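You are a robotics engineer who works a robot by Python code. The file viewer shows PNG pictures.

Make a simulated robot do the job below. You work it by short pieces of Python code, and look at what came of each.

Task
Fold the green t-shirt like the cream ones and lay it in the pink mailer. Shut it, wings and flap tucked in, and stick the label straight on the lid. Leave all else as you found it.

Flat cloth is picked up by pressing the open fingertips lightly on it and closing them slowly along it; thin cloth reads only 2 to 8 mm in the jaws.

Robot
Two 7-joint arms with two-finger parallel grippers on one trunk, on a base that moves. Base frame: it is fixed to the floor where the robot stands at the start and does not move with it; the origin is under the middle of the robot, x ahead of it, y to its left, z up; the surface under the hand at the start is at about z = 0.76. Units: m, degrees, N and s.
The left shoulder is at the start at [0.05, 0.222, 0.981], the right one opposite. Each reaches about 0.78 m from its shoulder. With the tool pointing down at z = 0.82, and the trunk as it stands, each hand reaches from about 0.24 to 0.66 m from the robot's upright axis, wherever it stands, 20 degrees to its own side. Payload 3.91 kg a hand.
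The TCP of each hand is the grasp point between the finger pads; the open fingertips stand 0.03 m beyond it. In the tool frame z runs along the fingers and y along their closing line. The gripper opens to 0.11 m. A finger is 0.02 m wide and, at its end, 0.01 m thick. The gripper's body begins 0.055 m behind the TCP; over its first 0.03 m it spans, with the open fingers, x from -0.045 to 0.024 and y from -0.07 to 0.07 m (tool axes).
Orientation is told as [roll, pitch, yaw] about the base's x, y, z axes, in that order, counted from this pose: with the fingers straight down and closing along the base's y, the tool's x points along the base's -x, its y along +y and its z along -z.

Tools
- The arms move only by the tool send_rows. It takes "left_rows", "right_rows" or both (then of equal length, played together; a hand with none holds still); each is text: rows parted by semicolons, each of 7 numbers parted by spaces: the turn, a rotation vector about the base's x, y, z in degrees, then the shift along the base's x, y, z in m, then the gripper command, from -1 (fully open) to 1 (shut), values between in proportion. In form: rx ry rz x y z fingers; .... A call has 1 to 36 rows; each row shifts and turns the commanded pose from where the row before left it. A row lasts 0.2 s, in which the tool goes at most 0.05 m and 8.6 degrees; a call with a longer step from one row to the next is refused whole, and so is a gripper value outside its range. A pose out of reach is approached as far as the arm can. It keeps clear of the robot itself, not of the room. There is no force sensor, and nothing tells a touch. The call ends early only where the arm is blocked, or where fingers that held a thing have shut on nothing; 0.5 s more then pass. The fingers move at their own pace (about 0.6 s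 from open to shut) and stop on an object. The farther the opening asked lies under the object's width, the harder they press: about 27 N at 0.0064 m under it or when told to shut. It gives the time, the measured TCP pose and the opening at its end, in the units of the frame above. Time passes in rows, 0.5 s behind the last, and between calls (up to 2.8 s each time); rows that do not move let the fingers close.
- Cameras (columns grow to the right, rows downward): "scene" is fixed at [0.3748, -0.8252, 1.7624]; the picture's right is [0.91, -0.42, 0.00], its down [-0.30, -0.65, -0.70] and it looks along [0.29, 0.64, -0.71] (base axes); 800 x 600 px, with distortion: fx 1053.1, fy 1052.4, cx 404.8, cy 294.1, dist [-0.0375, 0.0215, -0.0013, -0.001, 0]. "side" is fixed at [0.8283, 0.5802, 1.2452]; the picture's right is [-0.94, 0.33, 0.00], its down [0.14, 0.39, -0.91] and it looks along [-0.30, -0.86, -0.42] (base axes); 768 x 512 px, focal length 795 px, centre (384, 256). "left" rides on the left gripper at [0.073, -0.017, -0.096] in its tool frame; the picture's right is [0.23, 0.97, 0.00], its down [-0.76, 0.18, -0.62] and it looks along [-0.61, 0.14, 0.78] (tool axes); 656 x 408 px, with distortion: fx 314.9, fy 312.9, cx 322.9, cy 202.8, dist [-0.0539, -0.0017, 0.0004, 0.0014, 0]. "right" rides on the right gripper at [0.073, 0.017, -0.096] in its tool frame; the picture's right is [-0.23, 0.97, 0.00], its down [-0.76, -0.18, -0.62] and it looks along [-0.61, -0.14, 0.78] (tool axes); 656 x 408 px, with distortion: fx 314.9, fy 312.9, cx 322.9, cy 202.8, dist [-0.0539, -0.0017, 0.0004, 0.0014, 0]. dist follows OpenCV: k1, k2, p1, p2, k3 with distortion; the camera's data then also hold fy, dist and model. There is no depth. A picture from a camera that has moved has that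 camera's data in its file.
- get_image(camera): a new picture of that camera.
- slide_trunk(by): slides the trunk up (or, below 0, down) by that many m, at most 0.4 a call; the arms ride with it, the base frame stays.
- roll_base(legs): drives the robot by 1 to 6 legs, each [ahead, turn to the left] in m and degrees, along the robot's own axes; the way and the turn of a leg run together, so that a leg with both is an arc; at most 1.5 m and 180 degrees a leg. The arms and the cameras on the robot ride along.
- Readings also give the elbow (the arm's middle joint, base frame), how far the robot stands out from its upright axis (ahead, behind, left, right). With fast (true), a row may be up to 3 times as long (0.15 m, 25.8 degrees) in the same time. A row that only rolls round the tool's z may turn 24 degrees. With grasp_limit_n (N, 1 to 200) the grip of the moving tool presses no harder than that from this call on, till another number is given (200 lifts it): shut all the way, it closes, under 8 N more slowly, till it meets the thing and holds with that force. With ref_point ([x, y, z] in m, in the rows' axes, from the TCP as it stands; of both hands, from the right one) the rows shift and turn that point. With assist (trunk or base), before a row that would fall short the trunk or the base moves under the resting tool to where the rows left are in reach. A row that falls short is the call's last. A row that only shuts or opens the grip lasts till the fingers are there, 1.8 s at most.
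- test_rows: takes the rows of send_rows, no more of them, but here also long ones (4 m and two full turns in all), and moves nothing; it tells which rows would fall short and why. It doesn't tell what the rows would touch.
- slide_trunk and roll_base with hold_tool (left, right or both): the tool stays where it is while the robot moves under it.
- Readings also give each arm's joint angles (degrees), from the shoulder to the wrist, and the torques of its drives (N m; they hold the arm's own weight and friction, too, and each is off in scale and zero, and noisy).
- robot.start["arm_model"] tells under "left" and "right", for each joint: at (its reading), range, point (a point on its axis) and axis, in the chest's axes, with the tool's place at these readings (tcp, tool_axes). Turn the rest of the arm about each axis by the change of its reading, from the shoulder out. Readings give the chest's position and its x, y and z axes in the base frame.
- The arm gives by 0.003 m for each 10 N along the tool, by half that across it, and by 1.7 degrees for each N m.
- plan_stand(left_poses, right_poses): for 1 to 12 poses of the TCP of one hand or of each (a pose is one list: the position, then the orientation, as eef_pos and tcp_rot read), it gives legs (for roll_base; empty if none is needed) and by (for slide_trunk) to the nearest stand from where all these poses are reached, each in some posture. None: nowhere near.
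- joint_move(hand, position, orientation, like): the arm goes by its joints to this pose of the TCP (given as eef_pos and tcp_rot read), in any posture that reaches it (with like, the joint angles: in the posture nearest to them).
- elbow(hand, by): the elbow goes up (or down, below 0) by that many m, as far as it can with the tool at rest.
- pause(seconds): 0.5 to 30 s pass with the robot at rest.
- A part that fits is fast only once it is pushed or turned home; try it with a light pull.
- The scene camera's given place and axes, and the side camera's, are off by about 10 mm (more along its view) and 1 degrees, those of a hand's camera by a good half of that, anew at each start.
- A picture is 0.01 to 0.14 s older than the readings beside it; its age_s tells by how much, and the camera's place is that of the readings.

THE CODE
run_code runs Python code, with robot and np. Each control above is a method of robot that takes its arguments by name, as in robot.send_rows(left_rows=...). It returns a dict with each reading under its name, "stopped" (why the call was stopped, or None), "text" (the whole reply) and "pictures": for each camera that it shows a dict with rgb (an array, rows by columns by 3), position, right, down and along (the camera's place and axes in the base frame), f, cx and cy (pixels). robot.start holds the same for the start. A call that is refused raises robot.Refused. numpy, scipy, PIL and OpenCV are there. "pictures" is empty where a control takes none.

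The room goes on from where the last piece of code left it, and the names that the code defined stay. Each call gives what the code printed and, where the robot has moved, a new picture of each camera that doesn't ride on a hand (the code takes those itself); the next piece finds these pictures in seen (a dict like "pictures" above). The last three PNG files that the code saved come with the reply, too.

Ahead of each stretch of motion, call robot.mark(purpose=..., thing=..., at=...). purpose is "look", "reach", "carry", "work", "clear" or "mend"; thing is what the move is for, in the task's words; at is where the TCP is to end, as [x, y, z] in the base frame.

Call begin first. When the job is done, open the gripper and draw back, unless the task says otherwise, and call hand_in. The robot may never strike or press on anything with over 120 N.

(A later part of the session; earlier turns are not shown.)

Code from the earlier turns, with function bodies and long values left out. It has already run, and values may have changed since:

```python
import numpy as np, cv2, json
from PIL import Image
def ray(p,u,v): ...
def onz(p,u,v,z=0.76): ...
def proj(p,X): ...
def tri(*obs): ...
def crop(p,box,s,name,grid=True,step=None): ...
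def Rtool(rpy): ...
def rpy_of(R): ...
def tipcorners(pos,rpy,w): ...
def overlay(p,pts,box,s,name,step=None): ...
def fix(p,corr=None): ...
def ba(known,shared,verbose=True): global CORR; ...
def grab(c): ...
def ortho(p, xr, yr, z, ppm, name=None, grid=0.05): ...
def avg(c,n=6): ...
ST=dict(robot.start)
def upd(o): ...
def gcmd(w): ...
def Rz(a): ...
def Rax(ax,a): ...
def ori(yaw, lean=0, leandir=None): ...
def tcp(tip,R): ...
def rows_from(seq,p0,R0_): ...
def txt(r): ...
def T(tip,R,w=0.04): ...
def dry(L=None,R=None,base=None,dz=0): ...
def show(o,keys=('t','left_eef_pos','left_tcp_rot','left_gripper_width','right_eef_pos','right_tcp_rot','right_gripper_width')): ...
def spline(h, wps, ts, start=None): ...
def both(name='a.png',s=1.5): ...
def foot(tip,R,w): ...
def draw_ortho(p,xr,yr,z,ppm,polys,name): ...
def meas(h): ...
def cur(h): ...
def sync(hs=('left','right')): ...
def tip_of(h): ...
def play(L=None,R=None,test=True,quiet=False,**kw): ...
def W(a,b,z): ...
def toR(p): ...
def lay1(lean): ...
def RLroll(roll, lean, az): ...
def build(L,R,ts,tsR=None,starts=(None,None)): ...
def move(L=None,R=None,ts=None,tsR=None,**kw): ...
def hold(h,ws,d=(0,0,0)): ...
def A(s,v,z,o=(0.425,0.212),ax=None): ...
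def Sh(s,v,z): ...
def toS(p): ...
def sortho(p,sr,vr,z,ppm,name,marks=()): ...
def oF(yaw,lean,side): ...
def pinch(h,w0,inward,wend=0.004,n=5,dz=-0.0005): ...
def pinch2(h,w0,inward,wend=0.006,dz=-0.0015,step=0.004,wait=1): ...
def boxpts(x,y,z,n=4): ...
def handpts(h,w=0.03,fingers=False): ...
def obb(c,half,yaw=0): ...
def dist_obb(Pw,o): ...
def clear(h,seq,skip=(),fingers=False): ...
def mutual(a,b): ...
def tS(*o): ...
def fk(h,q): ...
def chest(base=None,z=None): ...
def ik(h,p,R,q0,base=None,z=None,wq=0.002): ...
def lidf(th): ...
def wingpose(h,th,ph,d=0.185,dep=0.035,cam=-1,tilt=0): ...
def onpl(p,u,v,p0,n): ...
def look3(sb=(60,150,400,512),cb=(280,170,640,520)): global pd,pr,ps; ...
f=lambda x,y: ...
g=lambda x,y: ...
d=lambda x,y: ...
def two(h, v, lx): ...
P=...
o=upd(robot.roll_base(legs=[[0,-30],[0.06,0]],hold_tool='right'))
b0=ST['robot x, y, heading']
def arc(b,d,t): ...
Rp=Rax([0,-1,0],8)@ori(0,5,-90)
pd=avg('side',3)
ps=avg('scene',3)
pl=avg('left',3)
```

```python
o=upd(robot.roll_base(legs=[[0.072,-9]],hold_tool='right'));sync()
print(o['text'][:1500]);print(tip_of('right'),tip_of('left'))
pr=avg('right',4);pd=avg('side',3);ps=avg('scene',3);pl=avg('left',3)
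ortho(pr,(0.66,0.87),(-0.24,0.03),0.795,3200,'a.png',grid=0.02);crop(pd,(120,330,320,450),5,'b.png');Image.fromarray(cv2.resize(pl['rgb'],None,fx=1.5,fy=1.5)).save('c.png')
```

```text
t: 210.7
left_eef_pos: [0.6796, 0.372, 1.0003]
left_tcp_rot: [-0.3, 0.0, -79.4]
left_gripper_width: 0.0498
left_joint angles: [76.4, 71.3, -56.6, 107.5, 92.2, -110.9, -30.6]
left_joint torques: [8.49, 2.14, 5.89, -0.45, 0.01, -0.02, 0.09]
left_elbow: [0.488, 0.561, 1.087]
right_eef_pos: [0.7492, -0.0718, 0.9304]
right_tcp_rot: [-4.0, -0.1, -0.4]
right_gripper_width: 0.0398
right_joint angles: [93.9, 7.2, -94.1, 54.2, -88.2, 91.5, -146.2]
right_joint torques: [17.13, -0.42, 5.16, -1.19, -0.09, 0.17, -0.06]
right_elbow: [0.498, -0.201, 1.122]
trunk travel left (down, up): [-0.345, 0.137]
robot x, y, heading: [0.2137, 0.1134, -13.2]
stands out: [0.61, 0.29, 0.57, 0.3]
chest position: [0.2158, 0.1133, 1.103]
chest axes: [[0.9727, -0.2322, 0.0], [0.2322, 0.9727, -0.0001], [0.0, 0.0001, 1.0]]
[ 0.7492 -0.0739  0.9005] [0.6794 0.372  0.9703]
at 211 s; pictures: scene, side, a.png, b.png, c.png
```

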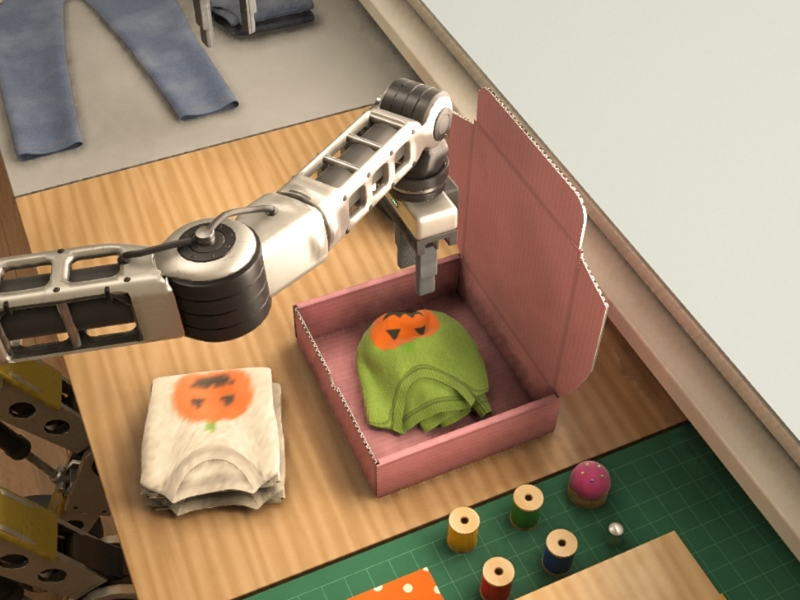

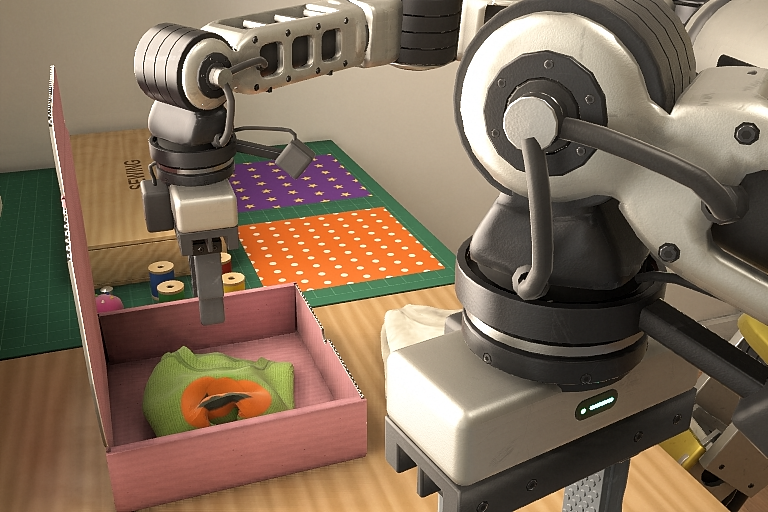

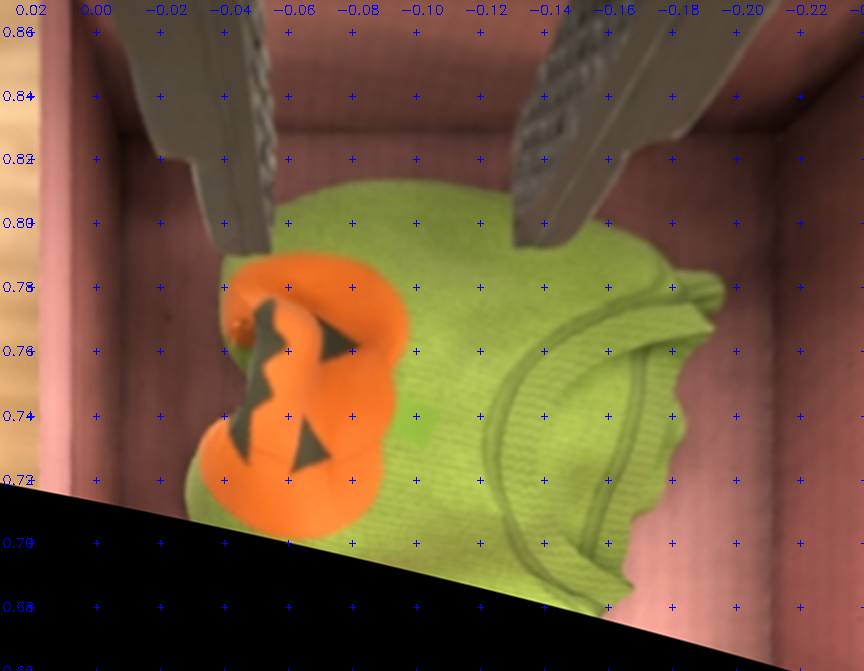

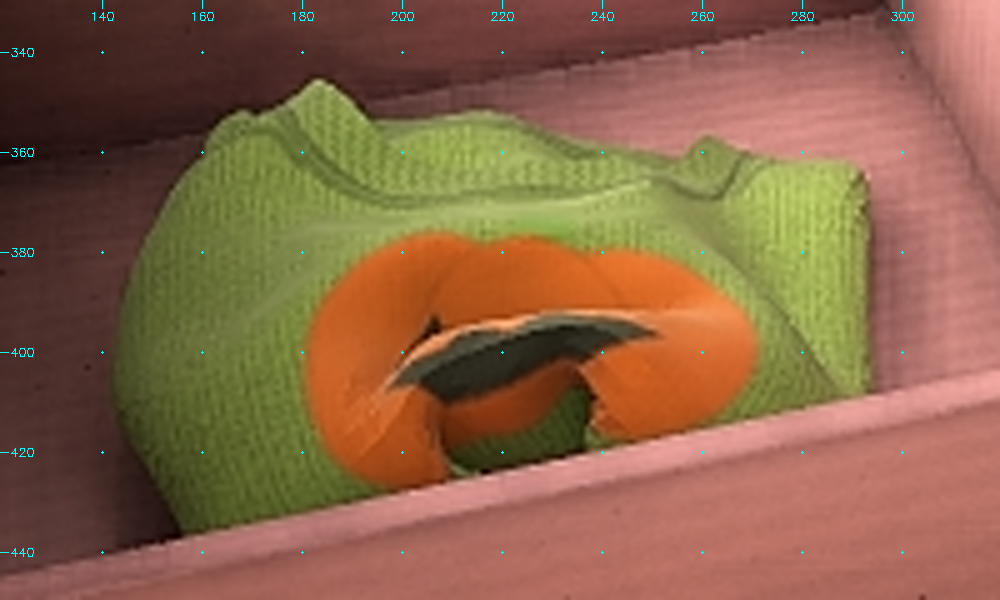

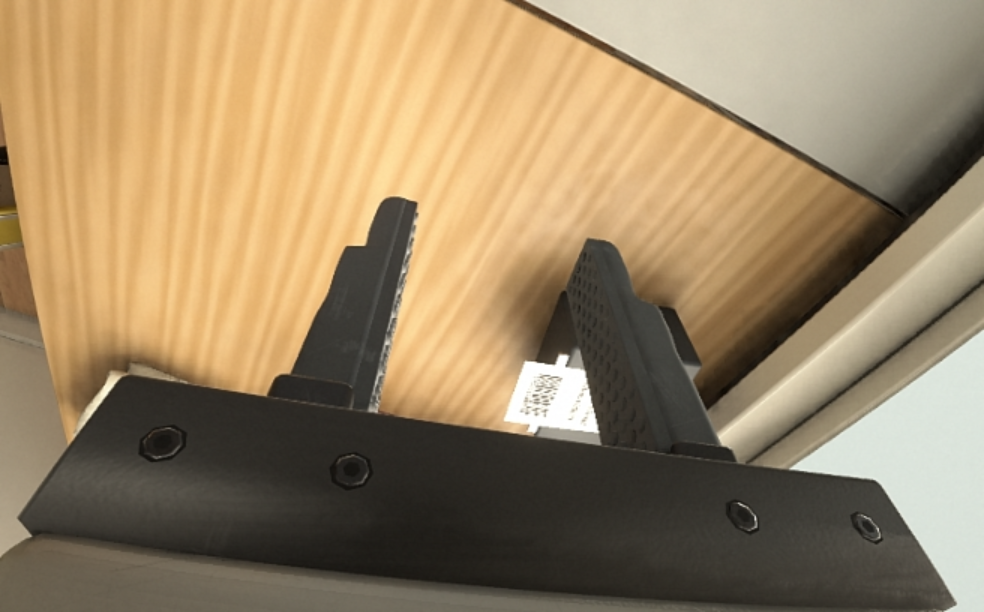

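```python
Rp=Rax([0,-1,0],8)@ori(0,4,-90)
w1=T(np.array([0.779,-0.051,0.835]),Rp,0.038)
w2=T(np.array([0.785,-0.051,0.773]),Rp,0.038)
a,b=build(None,[w1,w2],[4,9]);clear('right',b)
robot.mark(purpose='mend',thing='green t-shirt',at=[float(x) for x in w2[0]])
o=play(None,b);look3()
```

```text
right {'table': (0.088, 8), 'printer': (0.108, 8), 'label': (0.112, 8), 'box': (0.026, 8), 'lid': (0.033, 8), 'stack': (0.114, 8)}
right tip [ 0.7846 -0.0517  0.7746] err mm [-0.3 -0.6  1.6] deg [-0.2  0.1 -0.1] w 0.0398 q [81.2, -0.2, -99.2, 43.5, -97.4, 72.9, -146.7]
t 212.8 stopped None chest z 1.1031
at 214 s; pictures: scene, side, a.png, b.png, c.png
```

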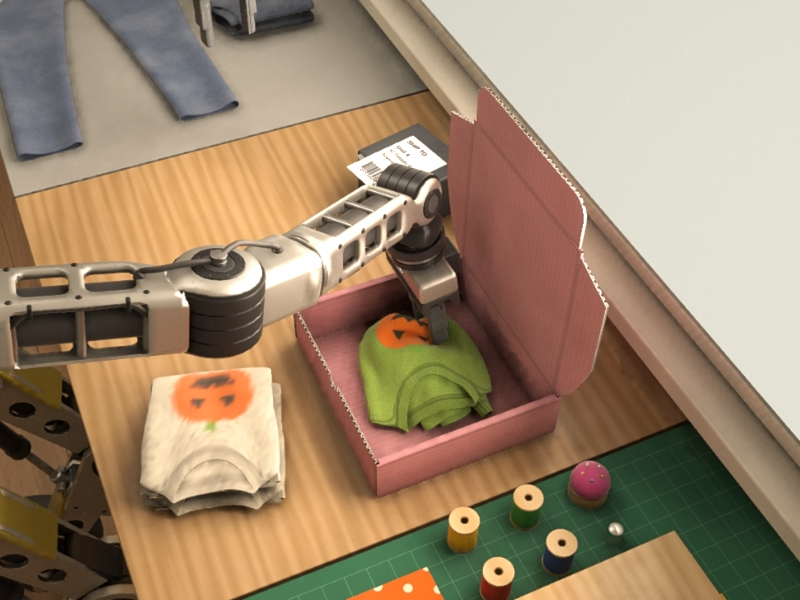

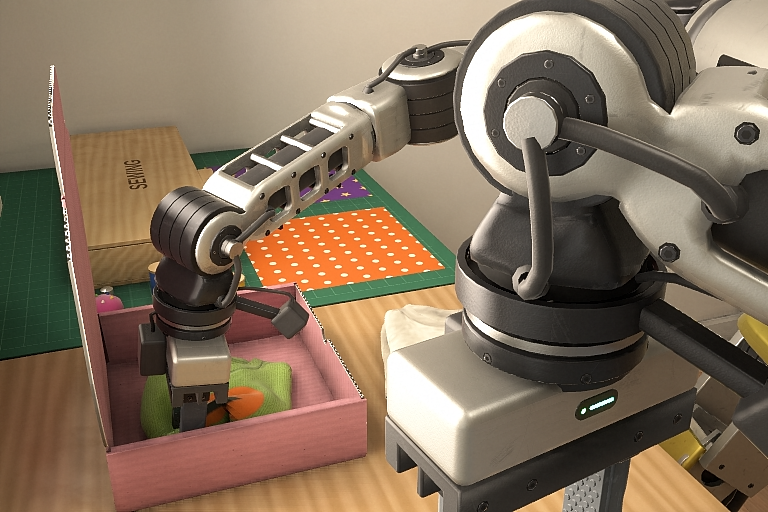

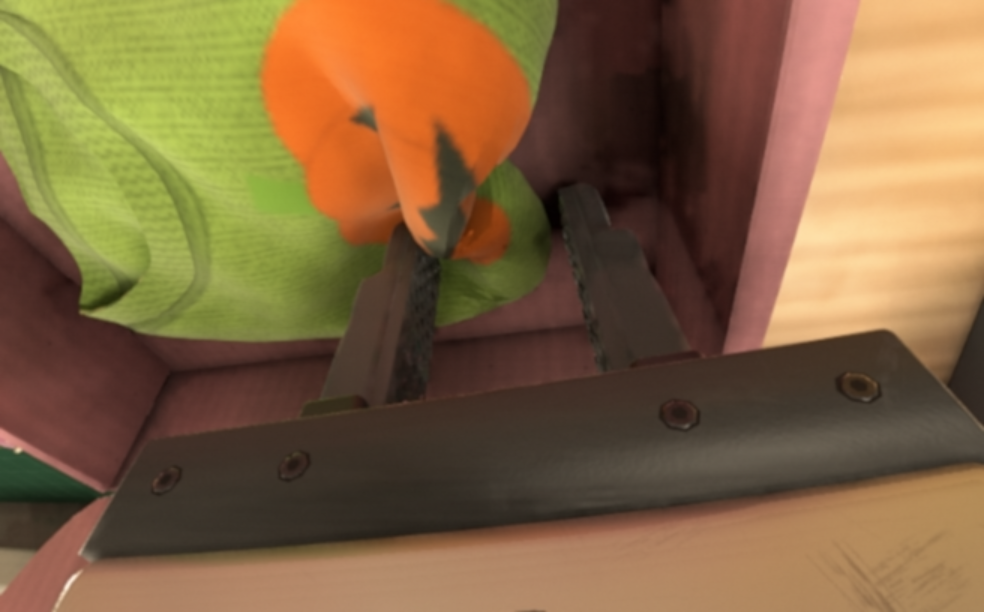

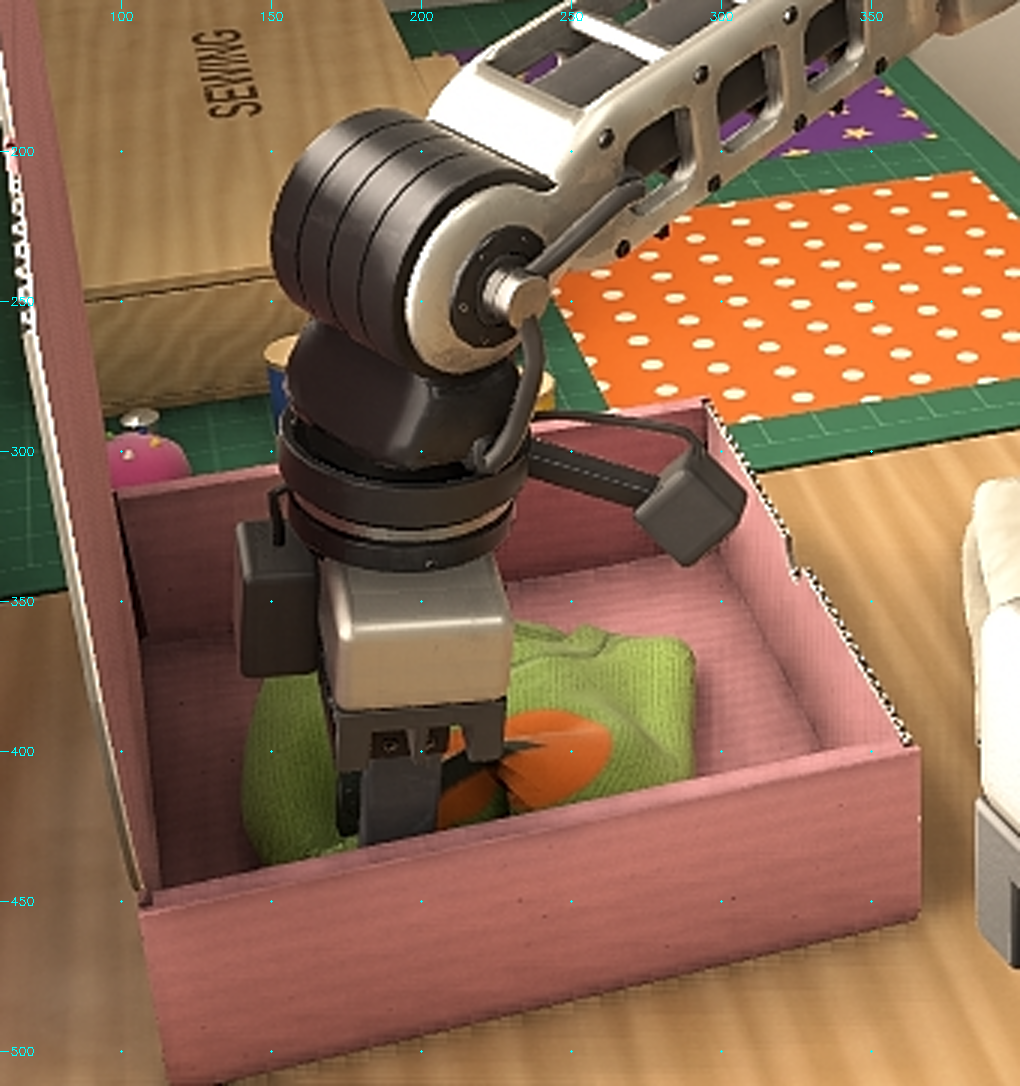

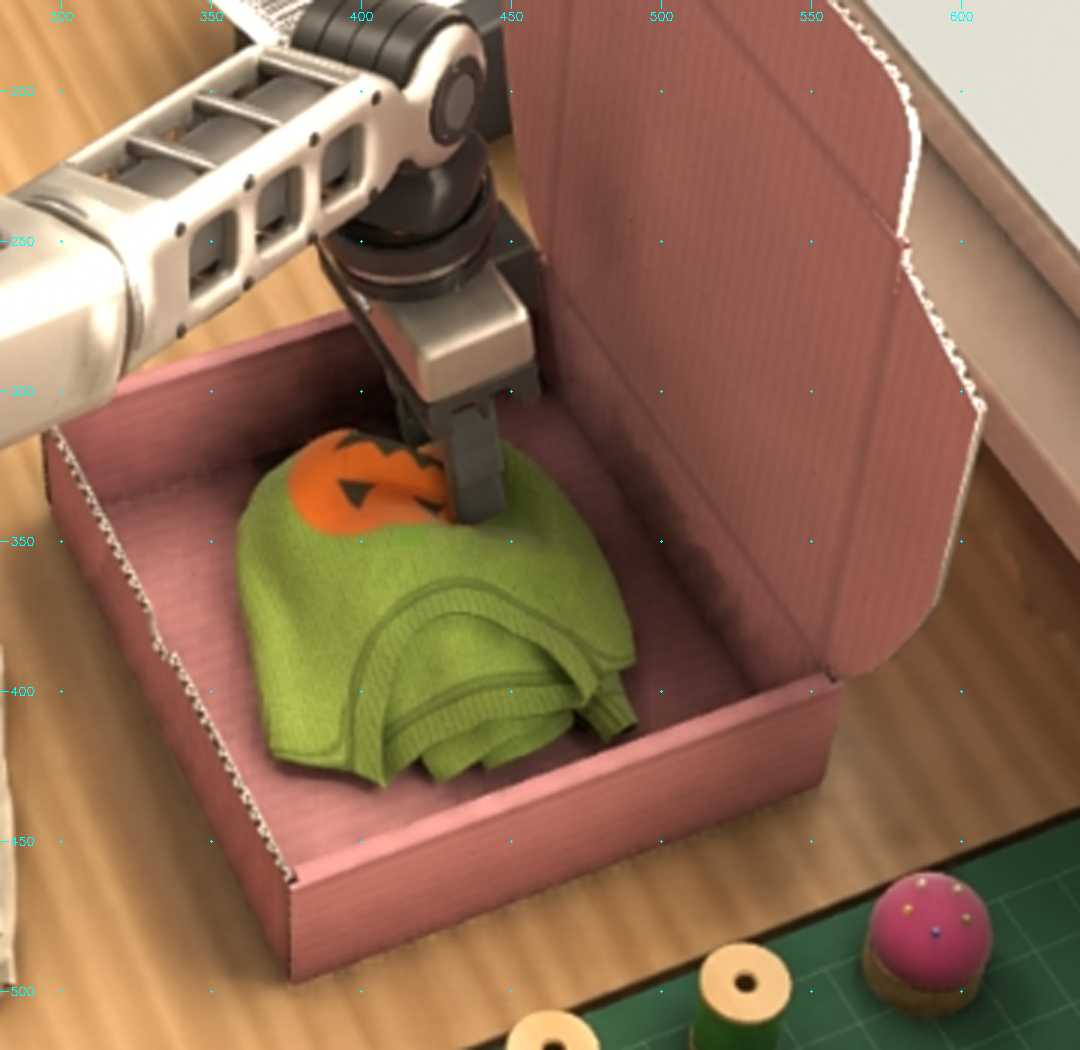

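```python
p,R=cur('right');seq=[(p+[0,0,-0.005],R,0.038),(p+[0,0,-0.007],R,0.038)]
ws=np.linspace(0.038,0.0125,8)[1:];uy=np.array([0,1.,0])
for i,w in enumerate(ws): seq+=[(p-uy*(0.04-w)/2+[0,0,-0.007-0.0015*(i+1)/len(ws)],R,w)]
q=p-uy*(0.04-0.01)/2+[0,0,-0.0085];seq+=[(q,R,0)]*3
o=play(None,seq,test=False);look3()
```

```text
right tip [ 0.7866 -0.0624  0.7721] err mm [1.5 3.6 7.6] deg [ 0.  -0.3  0.2] w 0.0085 q [80.9, 1.0, -99.2, 43.3, -97.3, 72.0, -148.3]
t 219.3 stopped None chest z 1.1031
at 221 s; pictures: scene, side, a.png, b.png, c.png
```

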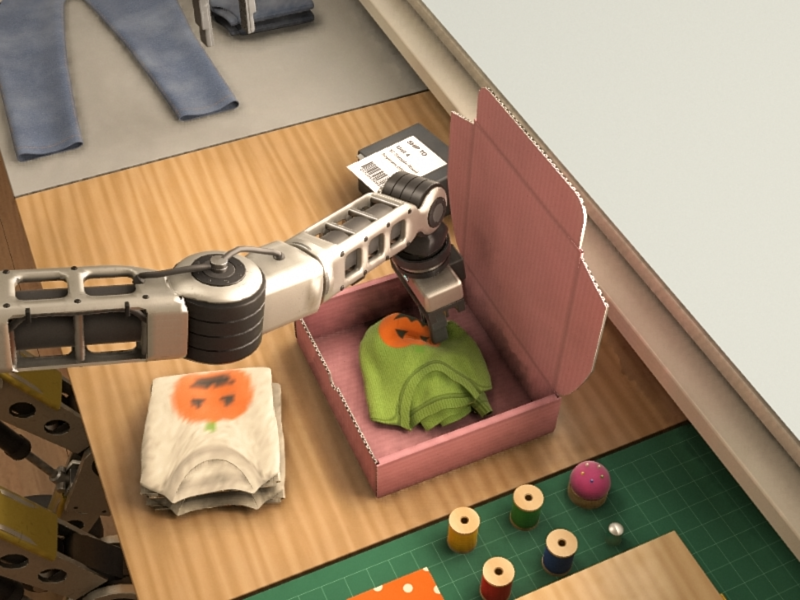

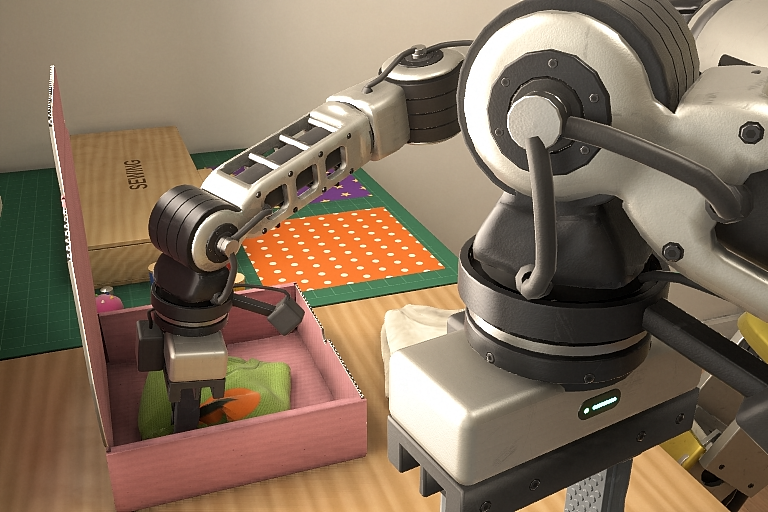

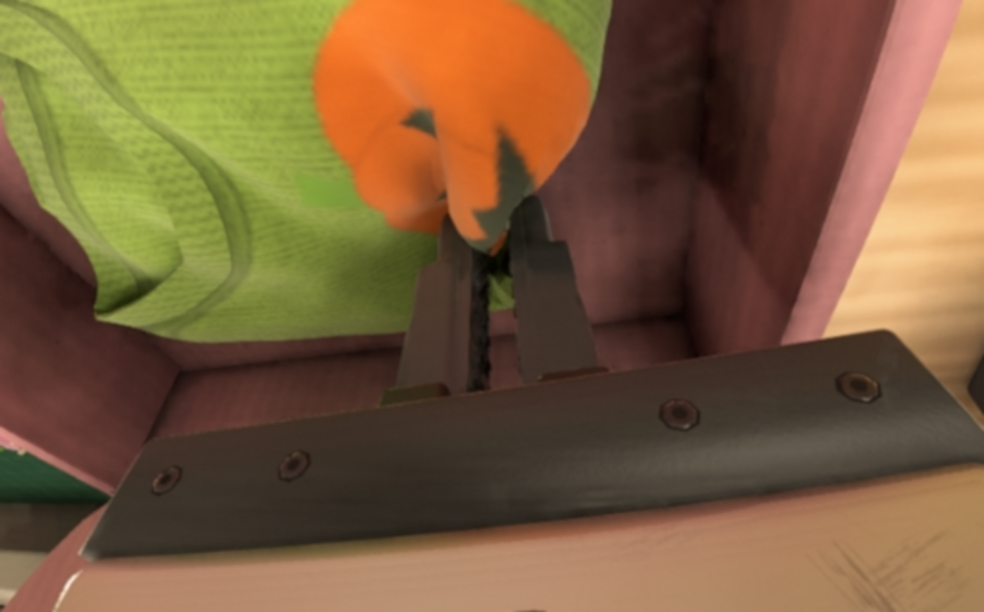

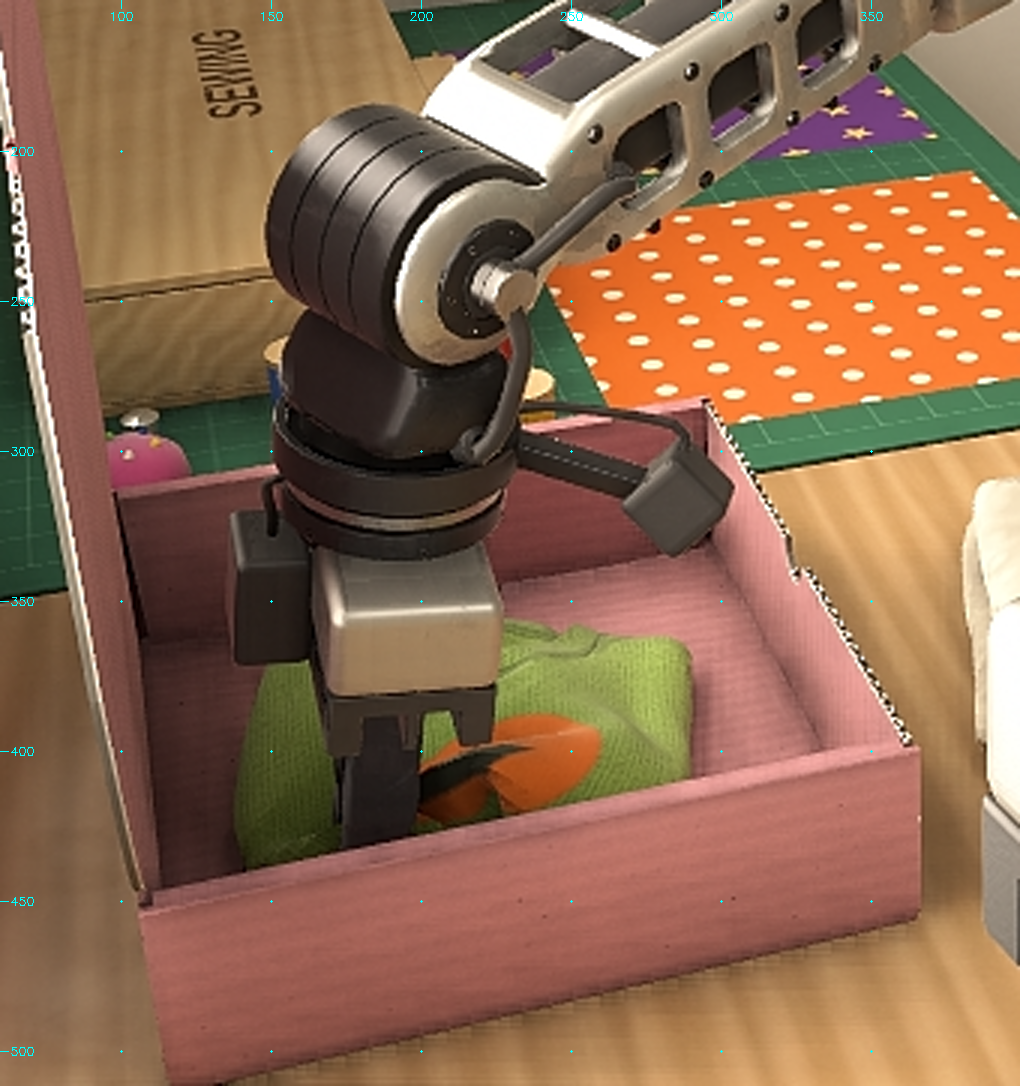

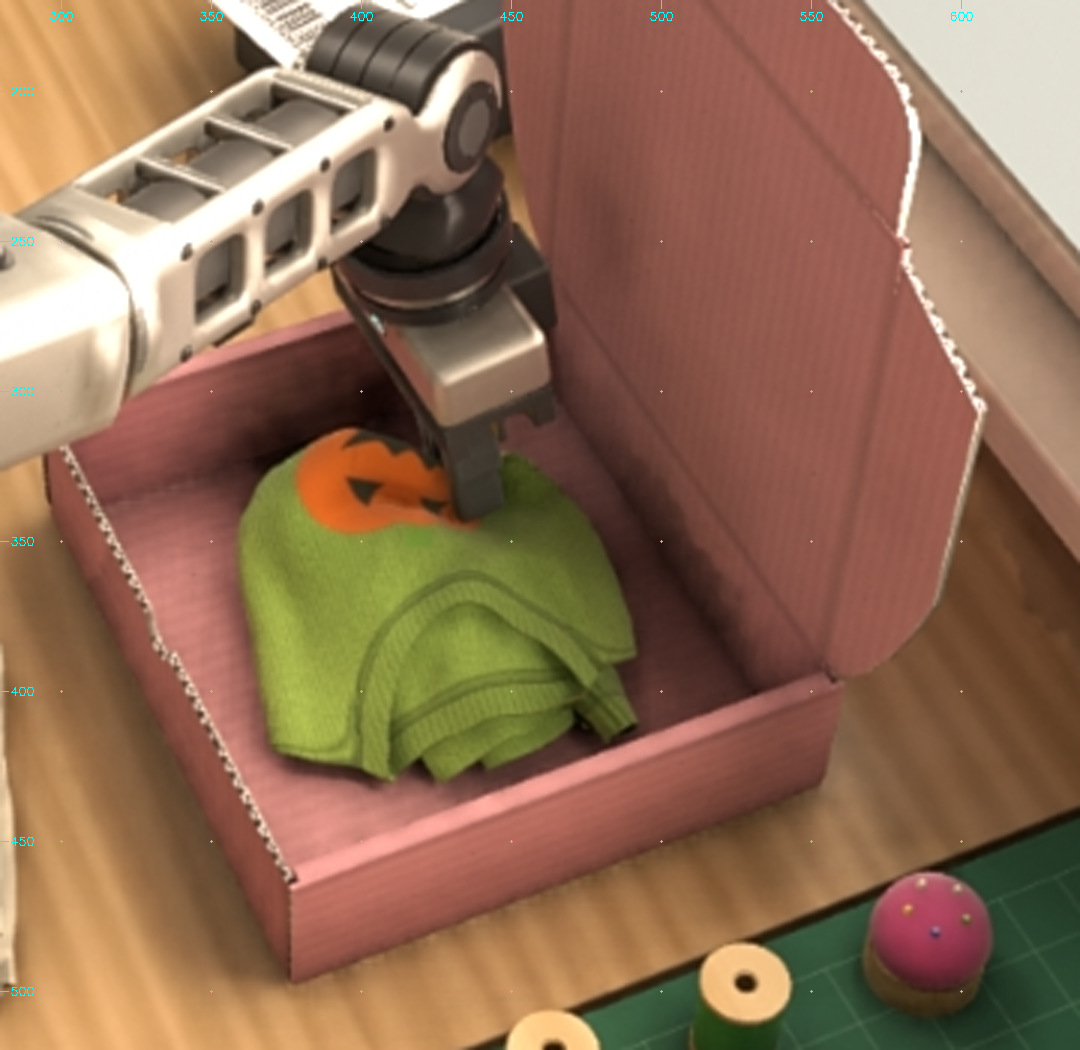

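```python
w1=T(np.array([0.775,-0.085,0.84]),Rax([0,-1,0],6)@ori(-5),0)
w2=T(np.array([0.735,-0.125,0.95]),ori(-30),0)
w3=T(np.array([0.70,-0.15,1.02]),Rax([1,0,0],5)@ori(-65),0)
w4=T(np.array([0.69,-0.16,1.03]),two('right',10,0),0)
a,b=build(None,[w1,w2,w3,w4],[4,9,15,20]);clear('right',b);print(len(b))
robot.mark(purpose='mend',thing='green t-shirt',at=[float(x) for x in w4[0]])
o=play(None,b);look3(sb=(100,60,440,420),cb=(260,100,600,460))
```

```text
right {'table': (0.092, 0), 'printer': (0.126, 0), 'label': (0.131, 0), 'box': (0.029, 0), 'lid': (0.034, 0), 'stack': (0.116, 0)}
20
right tip [ 0.6899 -0.1597  1.0301] err mm [0.  0.2 0.1] deg [0.2 0.1 0. ] w 0.0073 q [104.1, 30.4, -85.7, 68.8, -73.2, 100.4, -61.5]
t 225.2 stopped None chest z 1.103
at 226 s; pictures: scene, side, a.png, b.png, c.png
```

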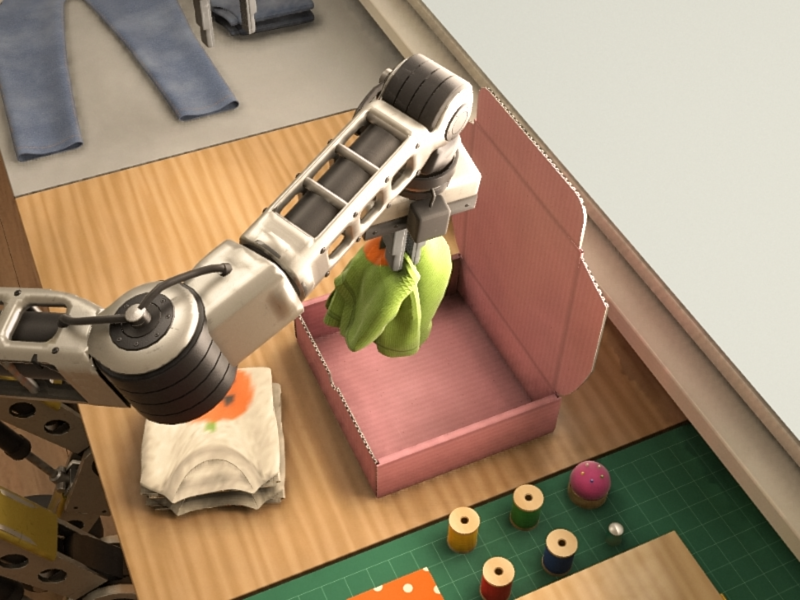

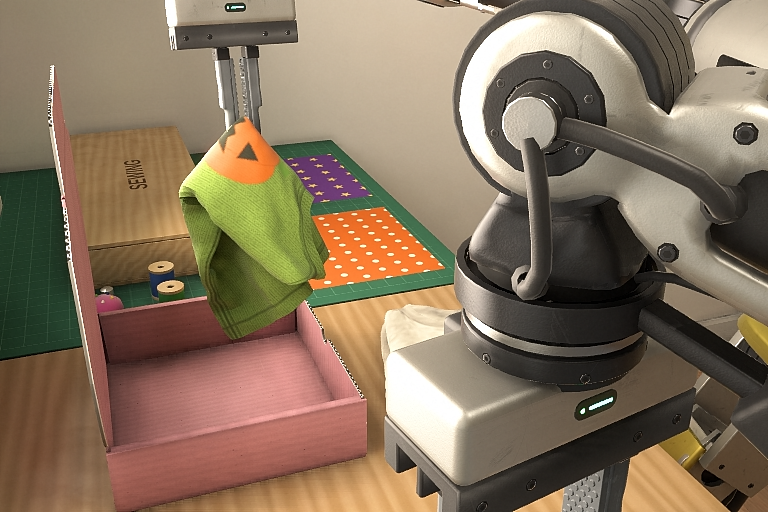

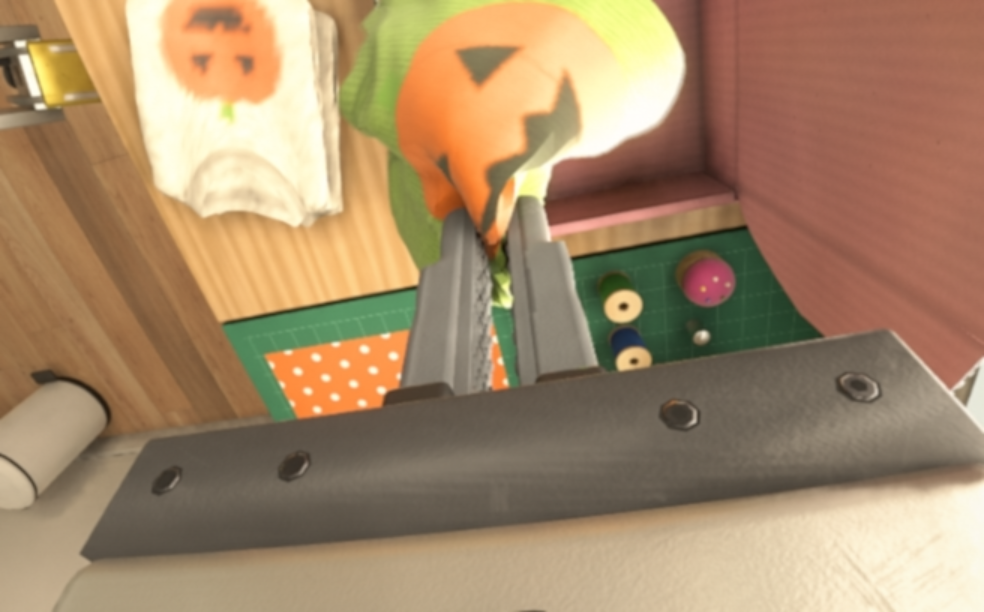

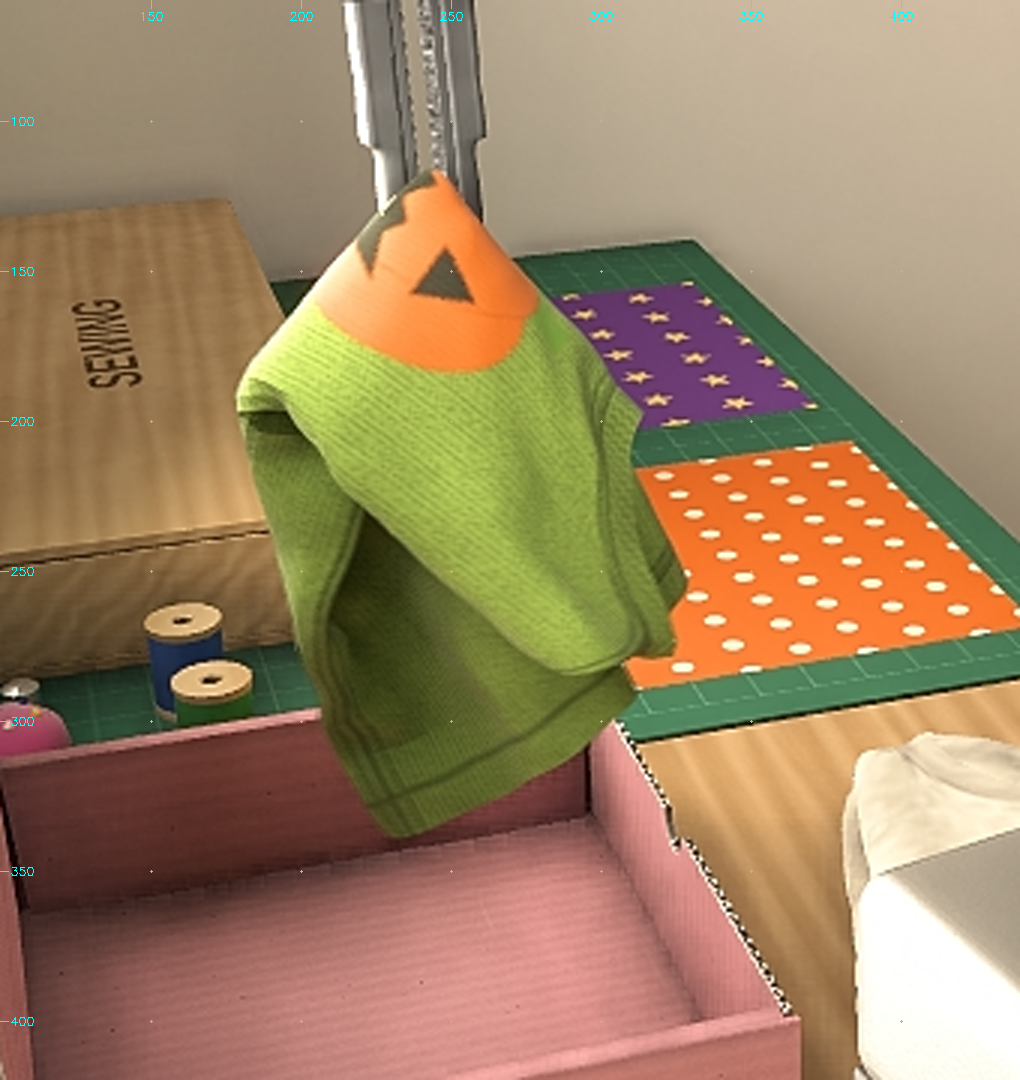

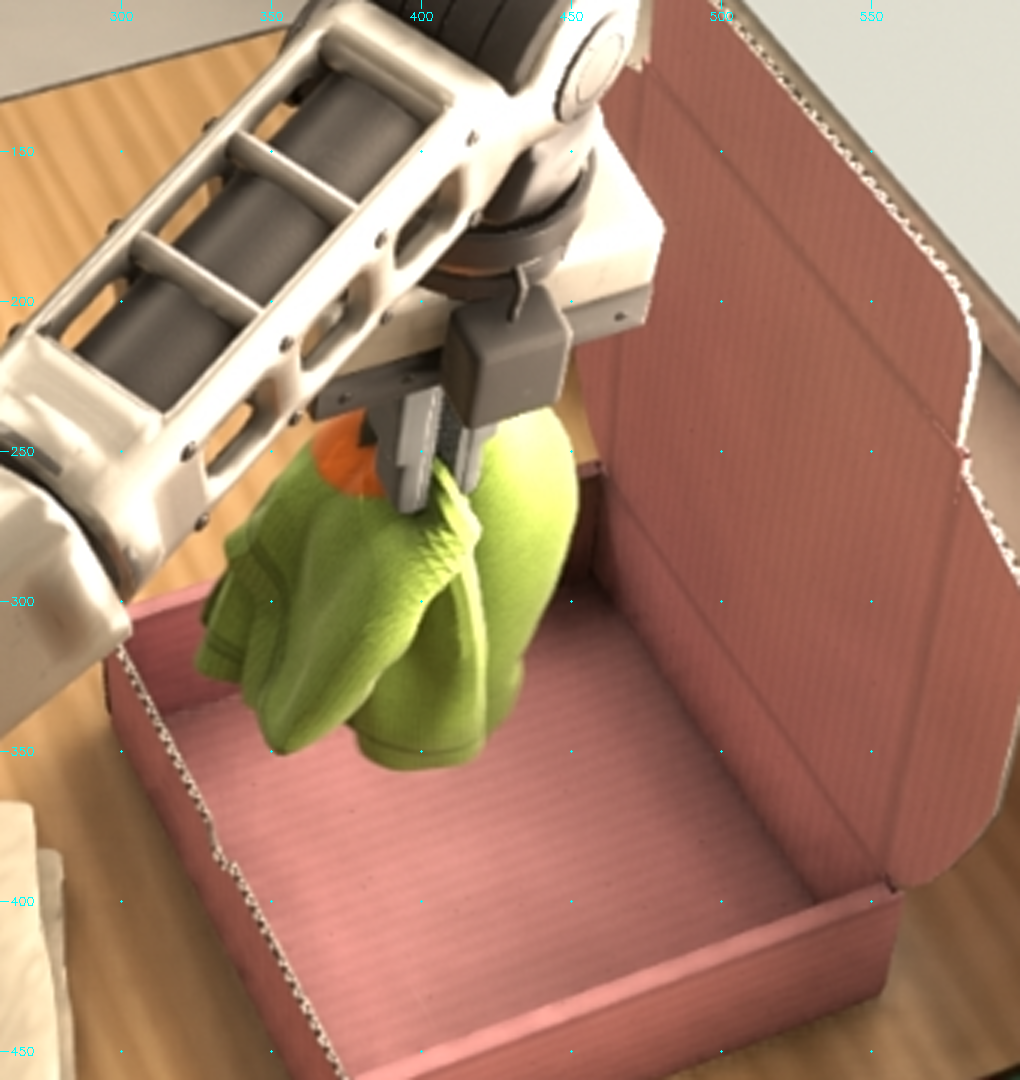

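```python
d=lambda x,y:(100+x/3-.33,60+y/3-.33);f=lambda x,y:(260+x/3-.33,100+y/3-.33)
print('eye apex',tri((pd,*d(447,248)),(pr,*g(481,83))))
print('eye a',tri((pd,*d(412,293)),(pr,*g(522,47))))
print('eye b',tri((pd,*d(473,301)),(pr,*g(456,52))))
print('mouth corner',tri((pd,*d(371,273)),(pr,*g(567,71))))
for uv in((240,385),(238,412),(312,303),(285,410),(400,836),(570,672)):
    o_,r_=ray(pd,*d(*uv));Pp=np.array([o_+r_*(y-o_[1])/r_[1] for y in(-0.13,-0.11,-0.09,-0.07,-0.05)]);print(uv);print(np.c_[Pp,proj(pr,Pp)*1.5,(proj(ps,Pp)-[260,100])*3].round(3))
im=pr['rgb'].astype(float);im=(255*(im/255)**2.2).astype('u1');crop(im,(200,0,480,220),4,'a.png');crop(pd,(160,100,340,350),5,'b.png')
```

```text
eye apex (array([ 0.6947, -0.119 ,  1.0357]), [0.0011, 0.0011])
eye a (array([ 0.707 , -0.1131,  1.0244]), [0.0013, 0.0013])
eye b (array([ 0.6891, -0.1103,  1.021 ]), [0.0014, 0.0014])
mouth corner (array([ 0.7175, -0.1213,  1.0292]), [0.0013, 0.0013])
(240, 385)
[[   0.76    -0.13     0.996  692.008   66.462  567.906  436.999]
 [   0.762   -0.11     1.003  703.777   -4.89   548.356  384.558]
 [   0.764   -0.09     1.01   716.955  -90.177  529.072  332.845]
 [   0.766   -0.07     1.017  730.669 -190.398  510.049  281.847]
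 [   0.767   -0.05     1.024  741.278 -299.076  491.284  231.552]]
(238, 412)
[[   0.761   -0.13     0.987  687.546   64.683  570.4    453.483]
 [   0.763   -0.11     0.994  698.446   -3.287  550.88   400.778]
 [   0.765   -0.09     1.002  710.639  -84.119  531.616  348.78 ]
 [   0.767   -0.07     1.009  723.468 -178.989  512.605  297.479]
 [   0.769   -0.05     1.016  734.243 -283.649  493.843  246.864]]
(312, 303)
[[   0.736   -0.13     1.019  636.398   87.064  508.544  406.762]
 [   0.739   -0.11     1.026  645.658    6.132  490.681  354.254]
 [   0.741   -0.09     1.032  656.211  -93.033  473.09   302.557]
 [   0.744   -0.07     1.038  667.183 -212.171  455.767  251.657]
 [   0.746   -0.05     1.045  674.23  -339.481  438.705  201.538]]
(285, 410)
[[   0.747   -0.13     0.986  645.216   73.278  533.958  467.1  ]
 [   0.749   -0.11     0.993  653.295    6.551  515.646  413.76 ]
 [   0.752   -0.09     1.001  662.393  -73.052  497.58   361.147]
 [   0.754   -0.07     1.008  672.144 -167.26   479.756  309.25 ]
 [   0.756   -0.05     1.015  680.935 -273.814  462.17   258.058]]
(400, 836)
[[  0.723  -0.13    0.828 543.722  70.704 459.888 776.456]
 [  0.726  -0.11    0.84  544.388  35.812 445.524 717.904]
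 [  0.729  -0.09    0.852 545.1    -3.69  431.262 659.771]
 [  0.732  -0.07    0.864 545.851 -48.59  417.102 602.057]
 [  0.735  -0.05    0.876 546.617 -99.746 403.043 544.762]]
(570, 672)
[[  0.661  -0.13    0.88  442.678  99.792 310.71  737.963]
 [  0.666  -0.11    0.891 439.266  60.741 300.621 677.911]
 [  0.671  -0.09    0.901 435.399  15.991 290.638 618.478]
 [  0.675  -0.07    0.911 431.005 -35.541 280.761 559.659]
 [  0.68   -0.05    0.922 426.025 -95.035 270.988 501.449]]
at 226 s; pictures: a.png, b.png
```

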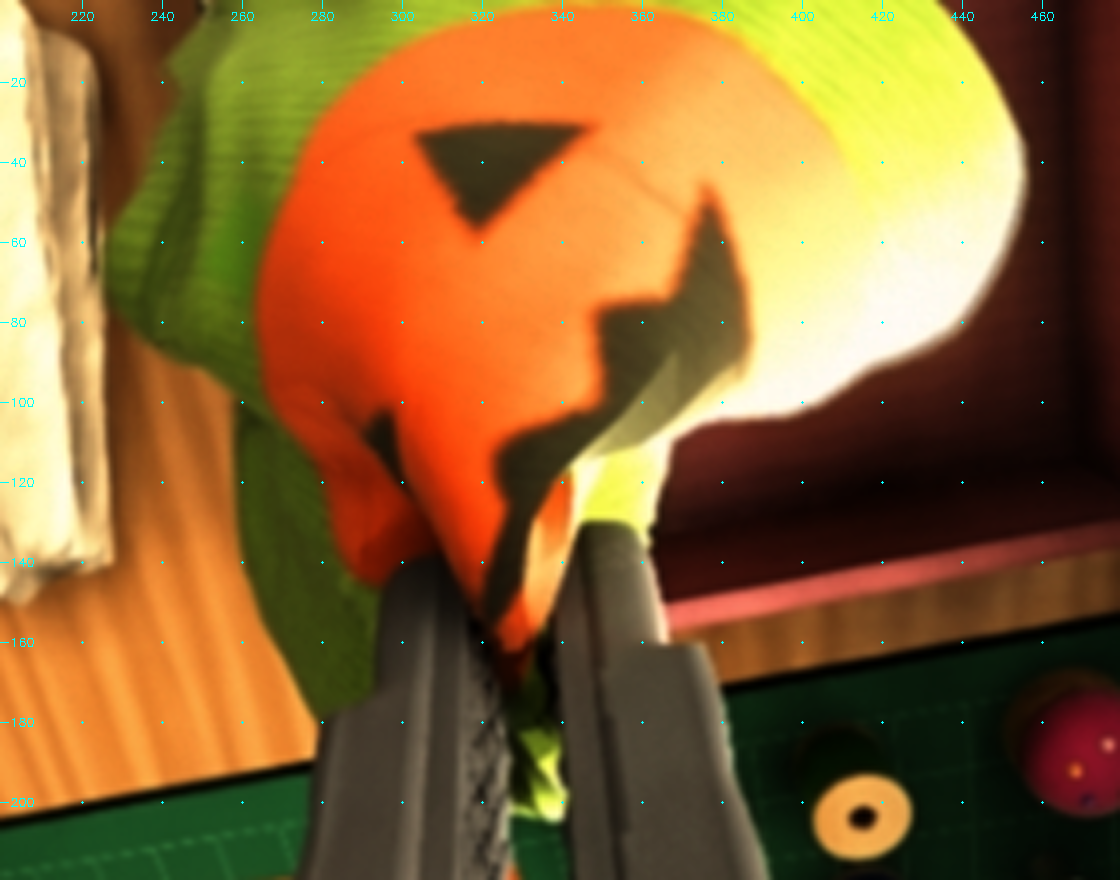

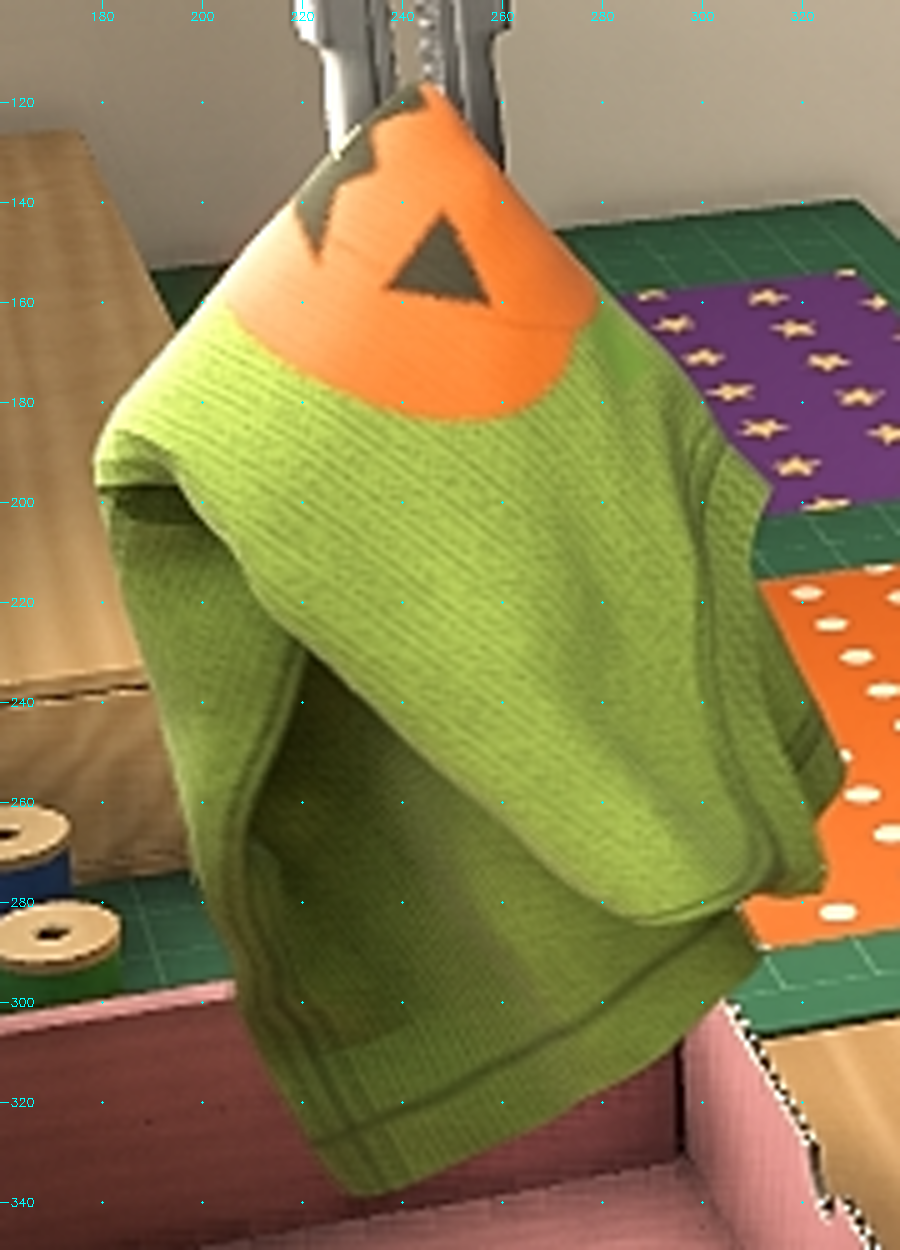

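```python
Rr=Rz(60)@cur('right')[1]
wr=T(np.array([0.69,-0.16,1.03]),Rr,0)
l1=T(np.array([0.70,0.16,1.02]),two('left',35,0),0.055)
l2=T(np.array([0.697,-0.025,1.035]),two('left',65,0),0.06)
a,b=build([l1,l2],[wr],[7,14],[10]);clear('left',a);clear('right',b);mutual(a,b);dry(a,b+[b[-1]]*(len(a)-len(b)))
robot.mark(purpose='mend',thing='green t-shirt',at=[float(x) for x in l2[0]])
o=play(a,b)
pl=avg('left',3);pr=avg('right',3);ps=avg('scene',3);pd=avg('side',3)
Image.fromarray(cv2.resize(np.vstack([pl['rgb'],pr['rgb']]),None,fx=1.5,fy=1.5)).save('a.png');crop(ps,(260,100,600,460),3,'c.png')
```

```text
left {'table': (0.232, 13), 'printer': (0.205, 13), 'label': (0.185, 13), 'box': (0.198, 13), 'lid': (0.084, 11), 'stack': (0.257, 13)}
right {'table': (0.349, 0), 'printer': (0.374, 9), 'label': (0.372, 9), 'box': (0.286, 0), 'lid': (0.083, 4), 'stack': (0.324, 0)}
hands apart 0.099 13
every row is in reach
left tip [ 0.6967 -0.0247  1.0354] err mm [-0.3  0.3  0.4] deg [-0.  -0.1 -0. ] w 0.0588 q [64.1, 32.8, -49.5, 99.9, 94.9, -56.7, -23.7]
right tip [ 0.6898 -0.1596  1.0301] err mm [-0.2  0.3  0.1] deg [ 0.1  0.1 -0.3] w 0.0071 q [106.8, 21.9, -92.2, 56.8, -70.7, 107.9, -125.2]
t 229.6 stopped None chest z 1.1024
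at 230 s; pictures: scene, side, a.png, c.png
```

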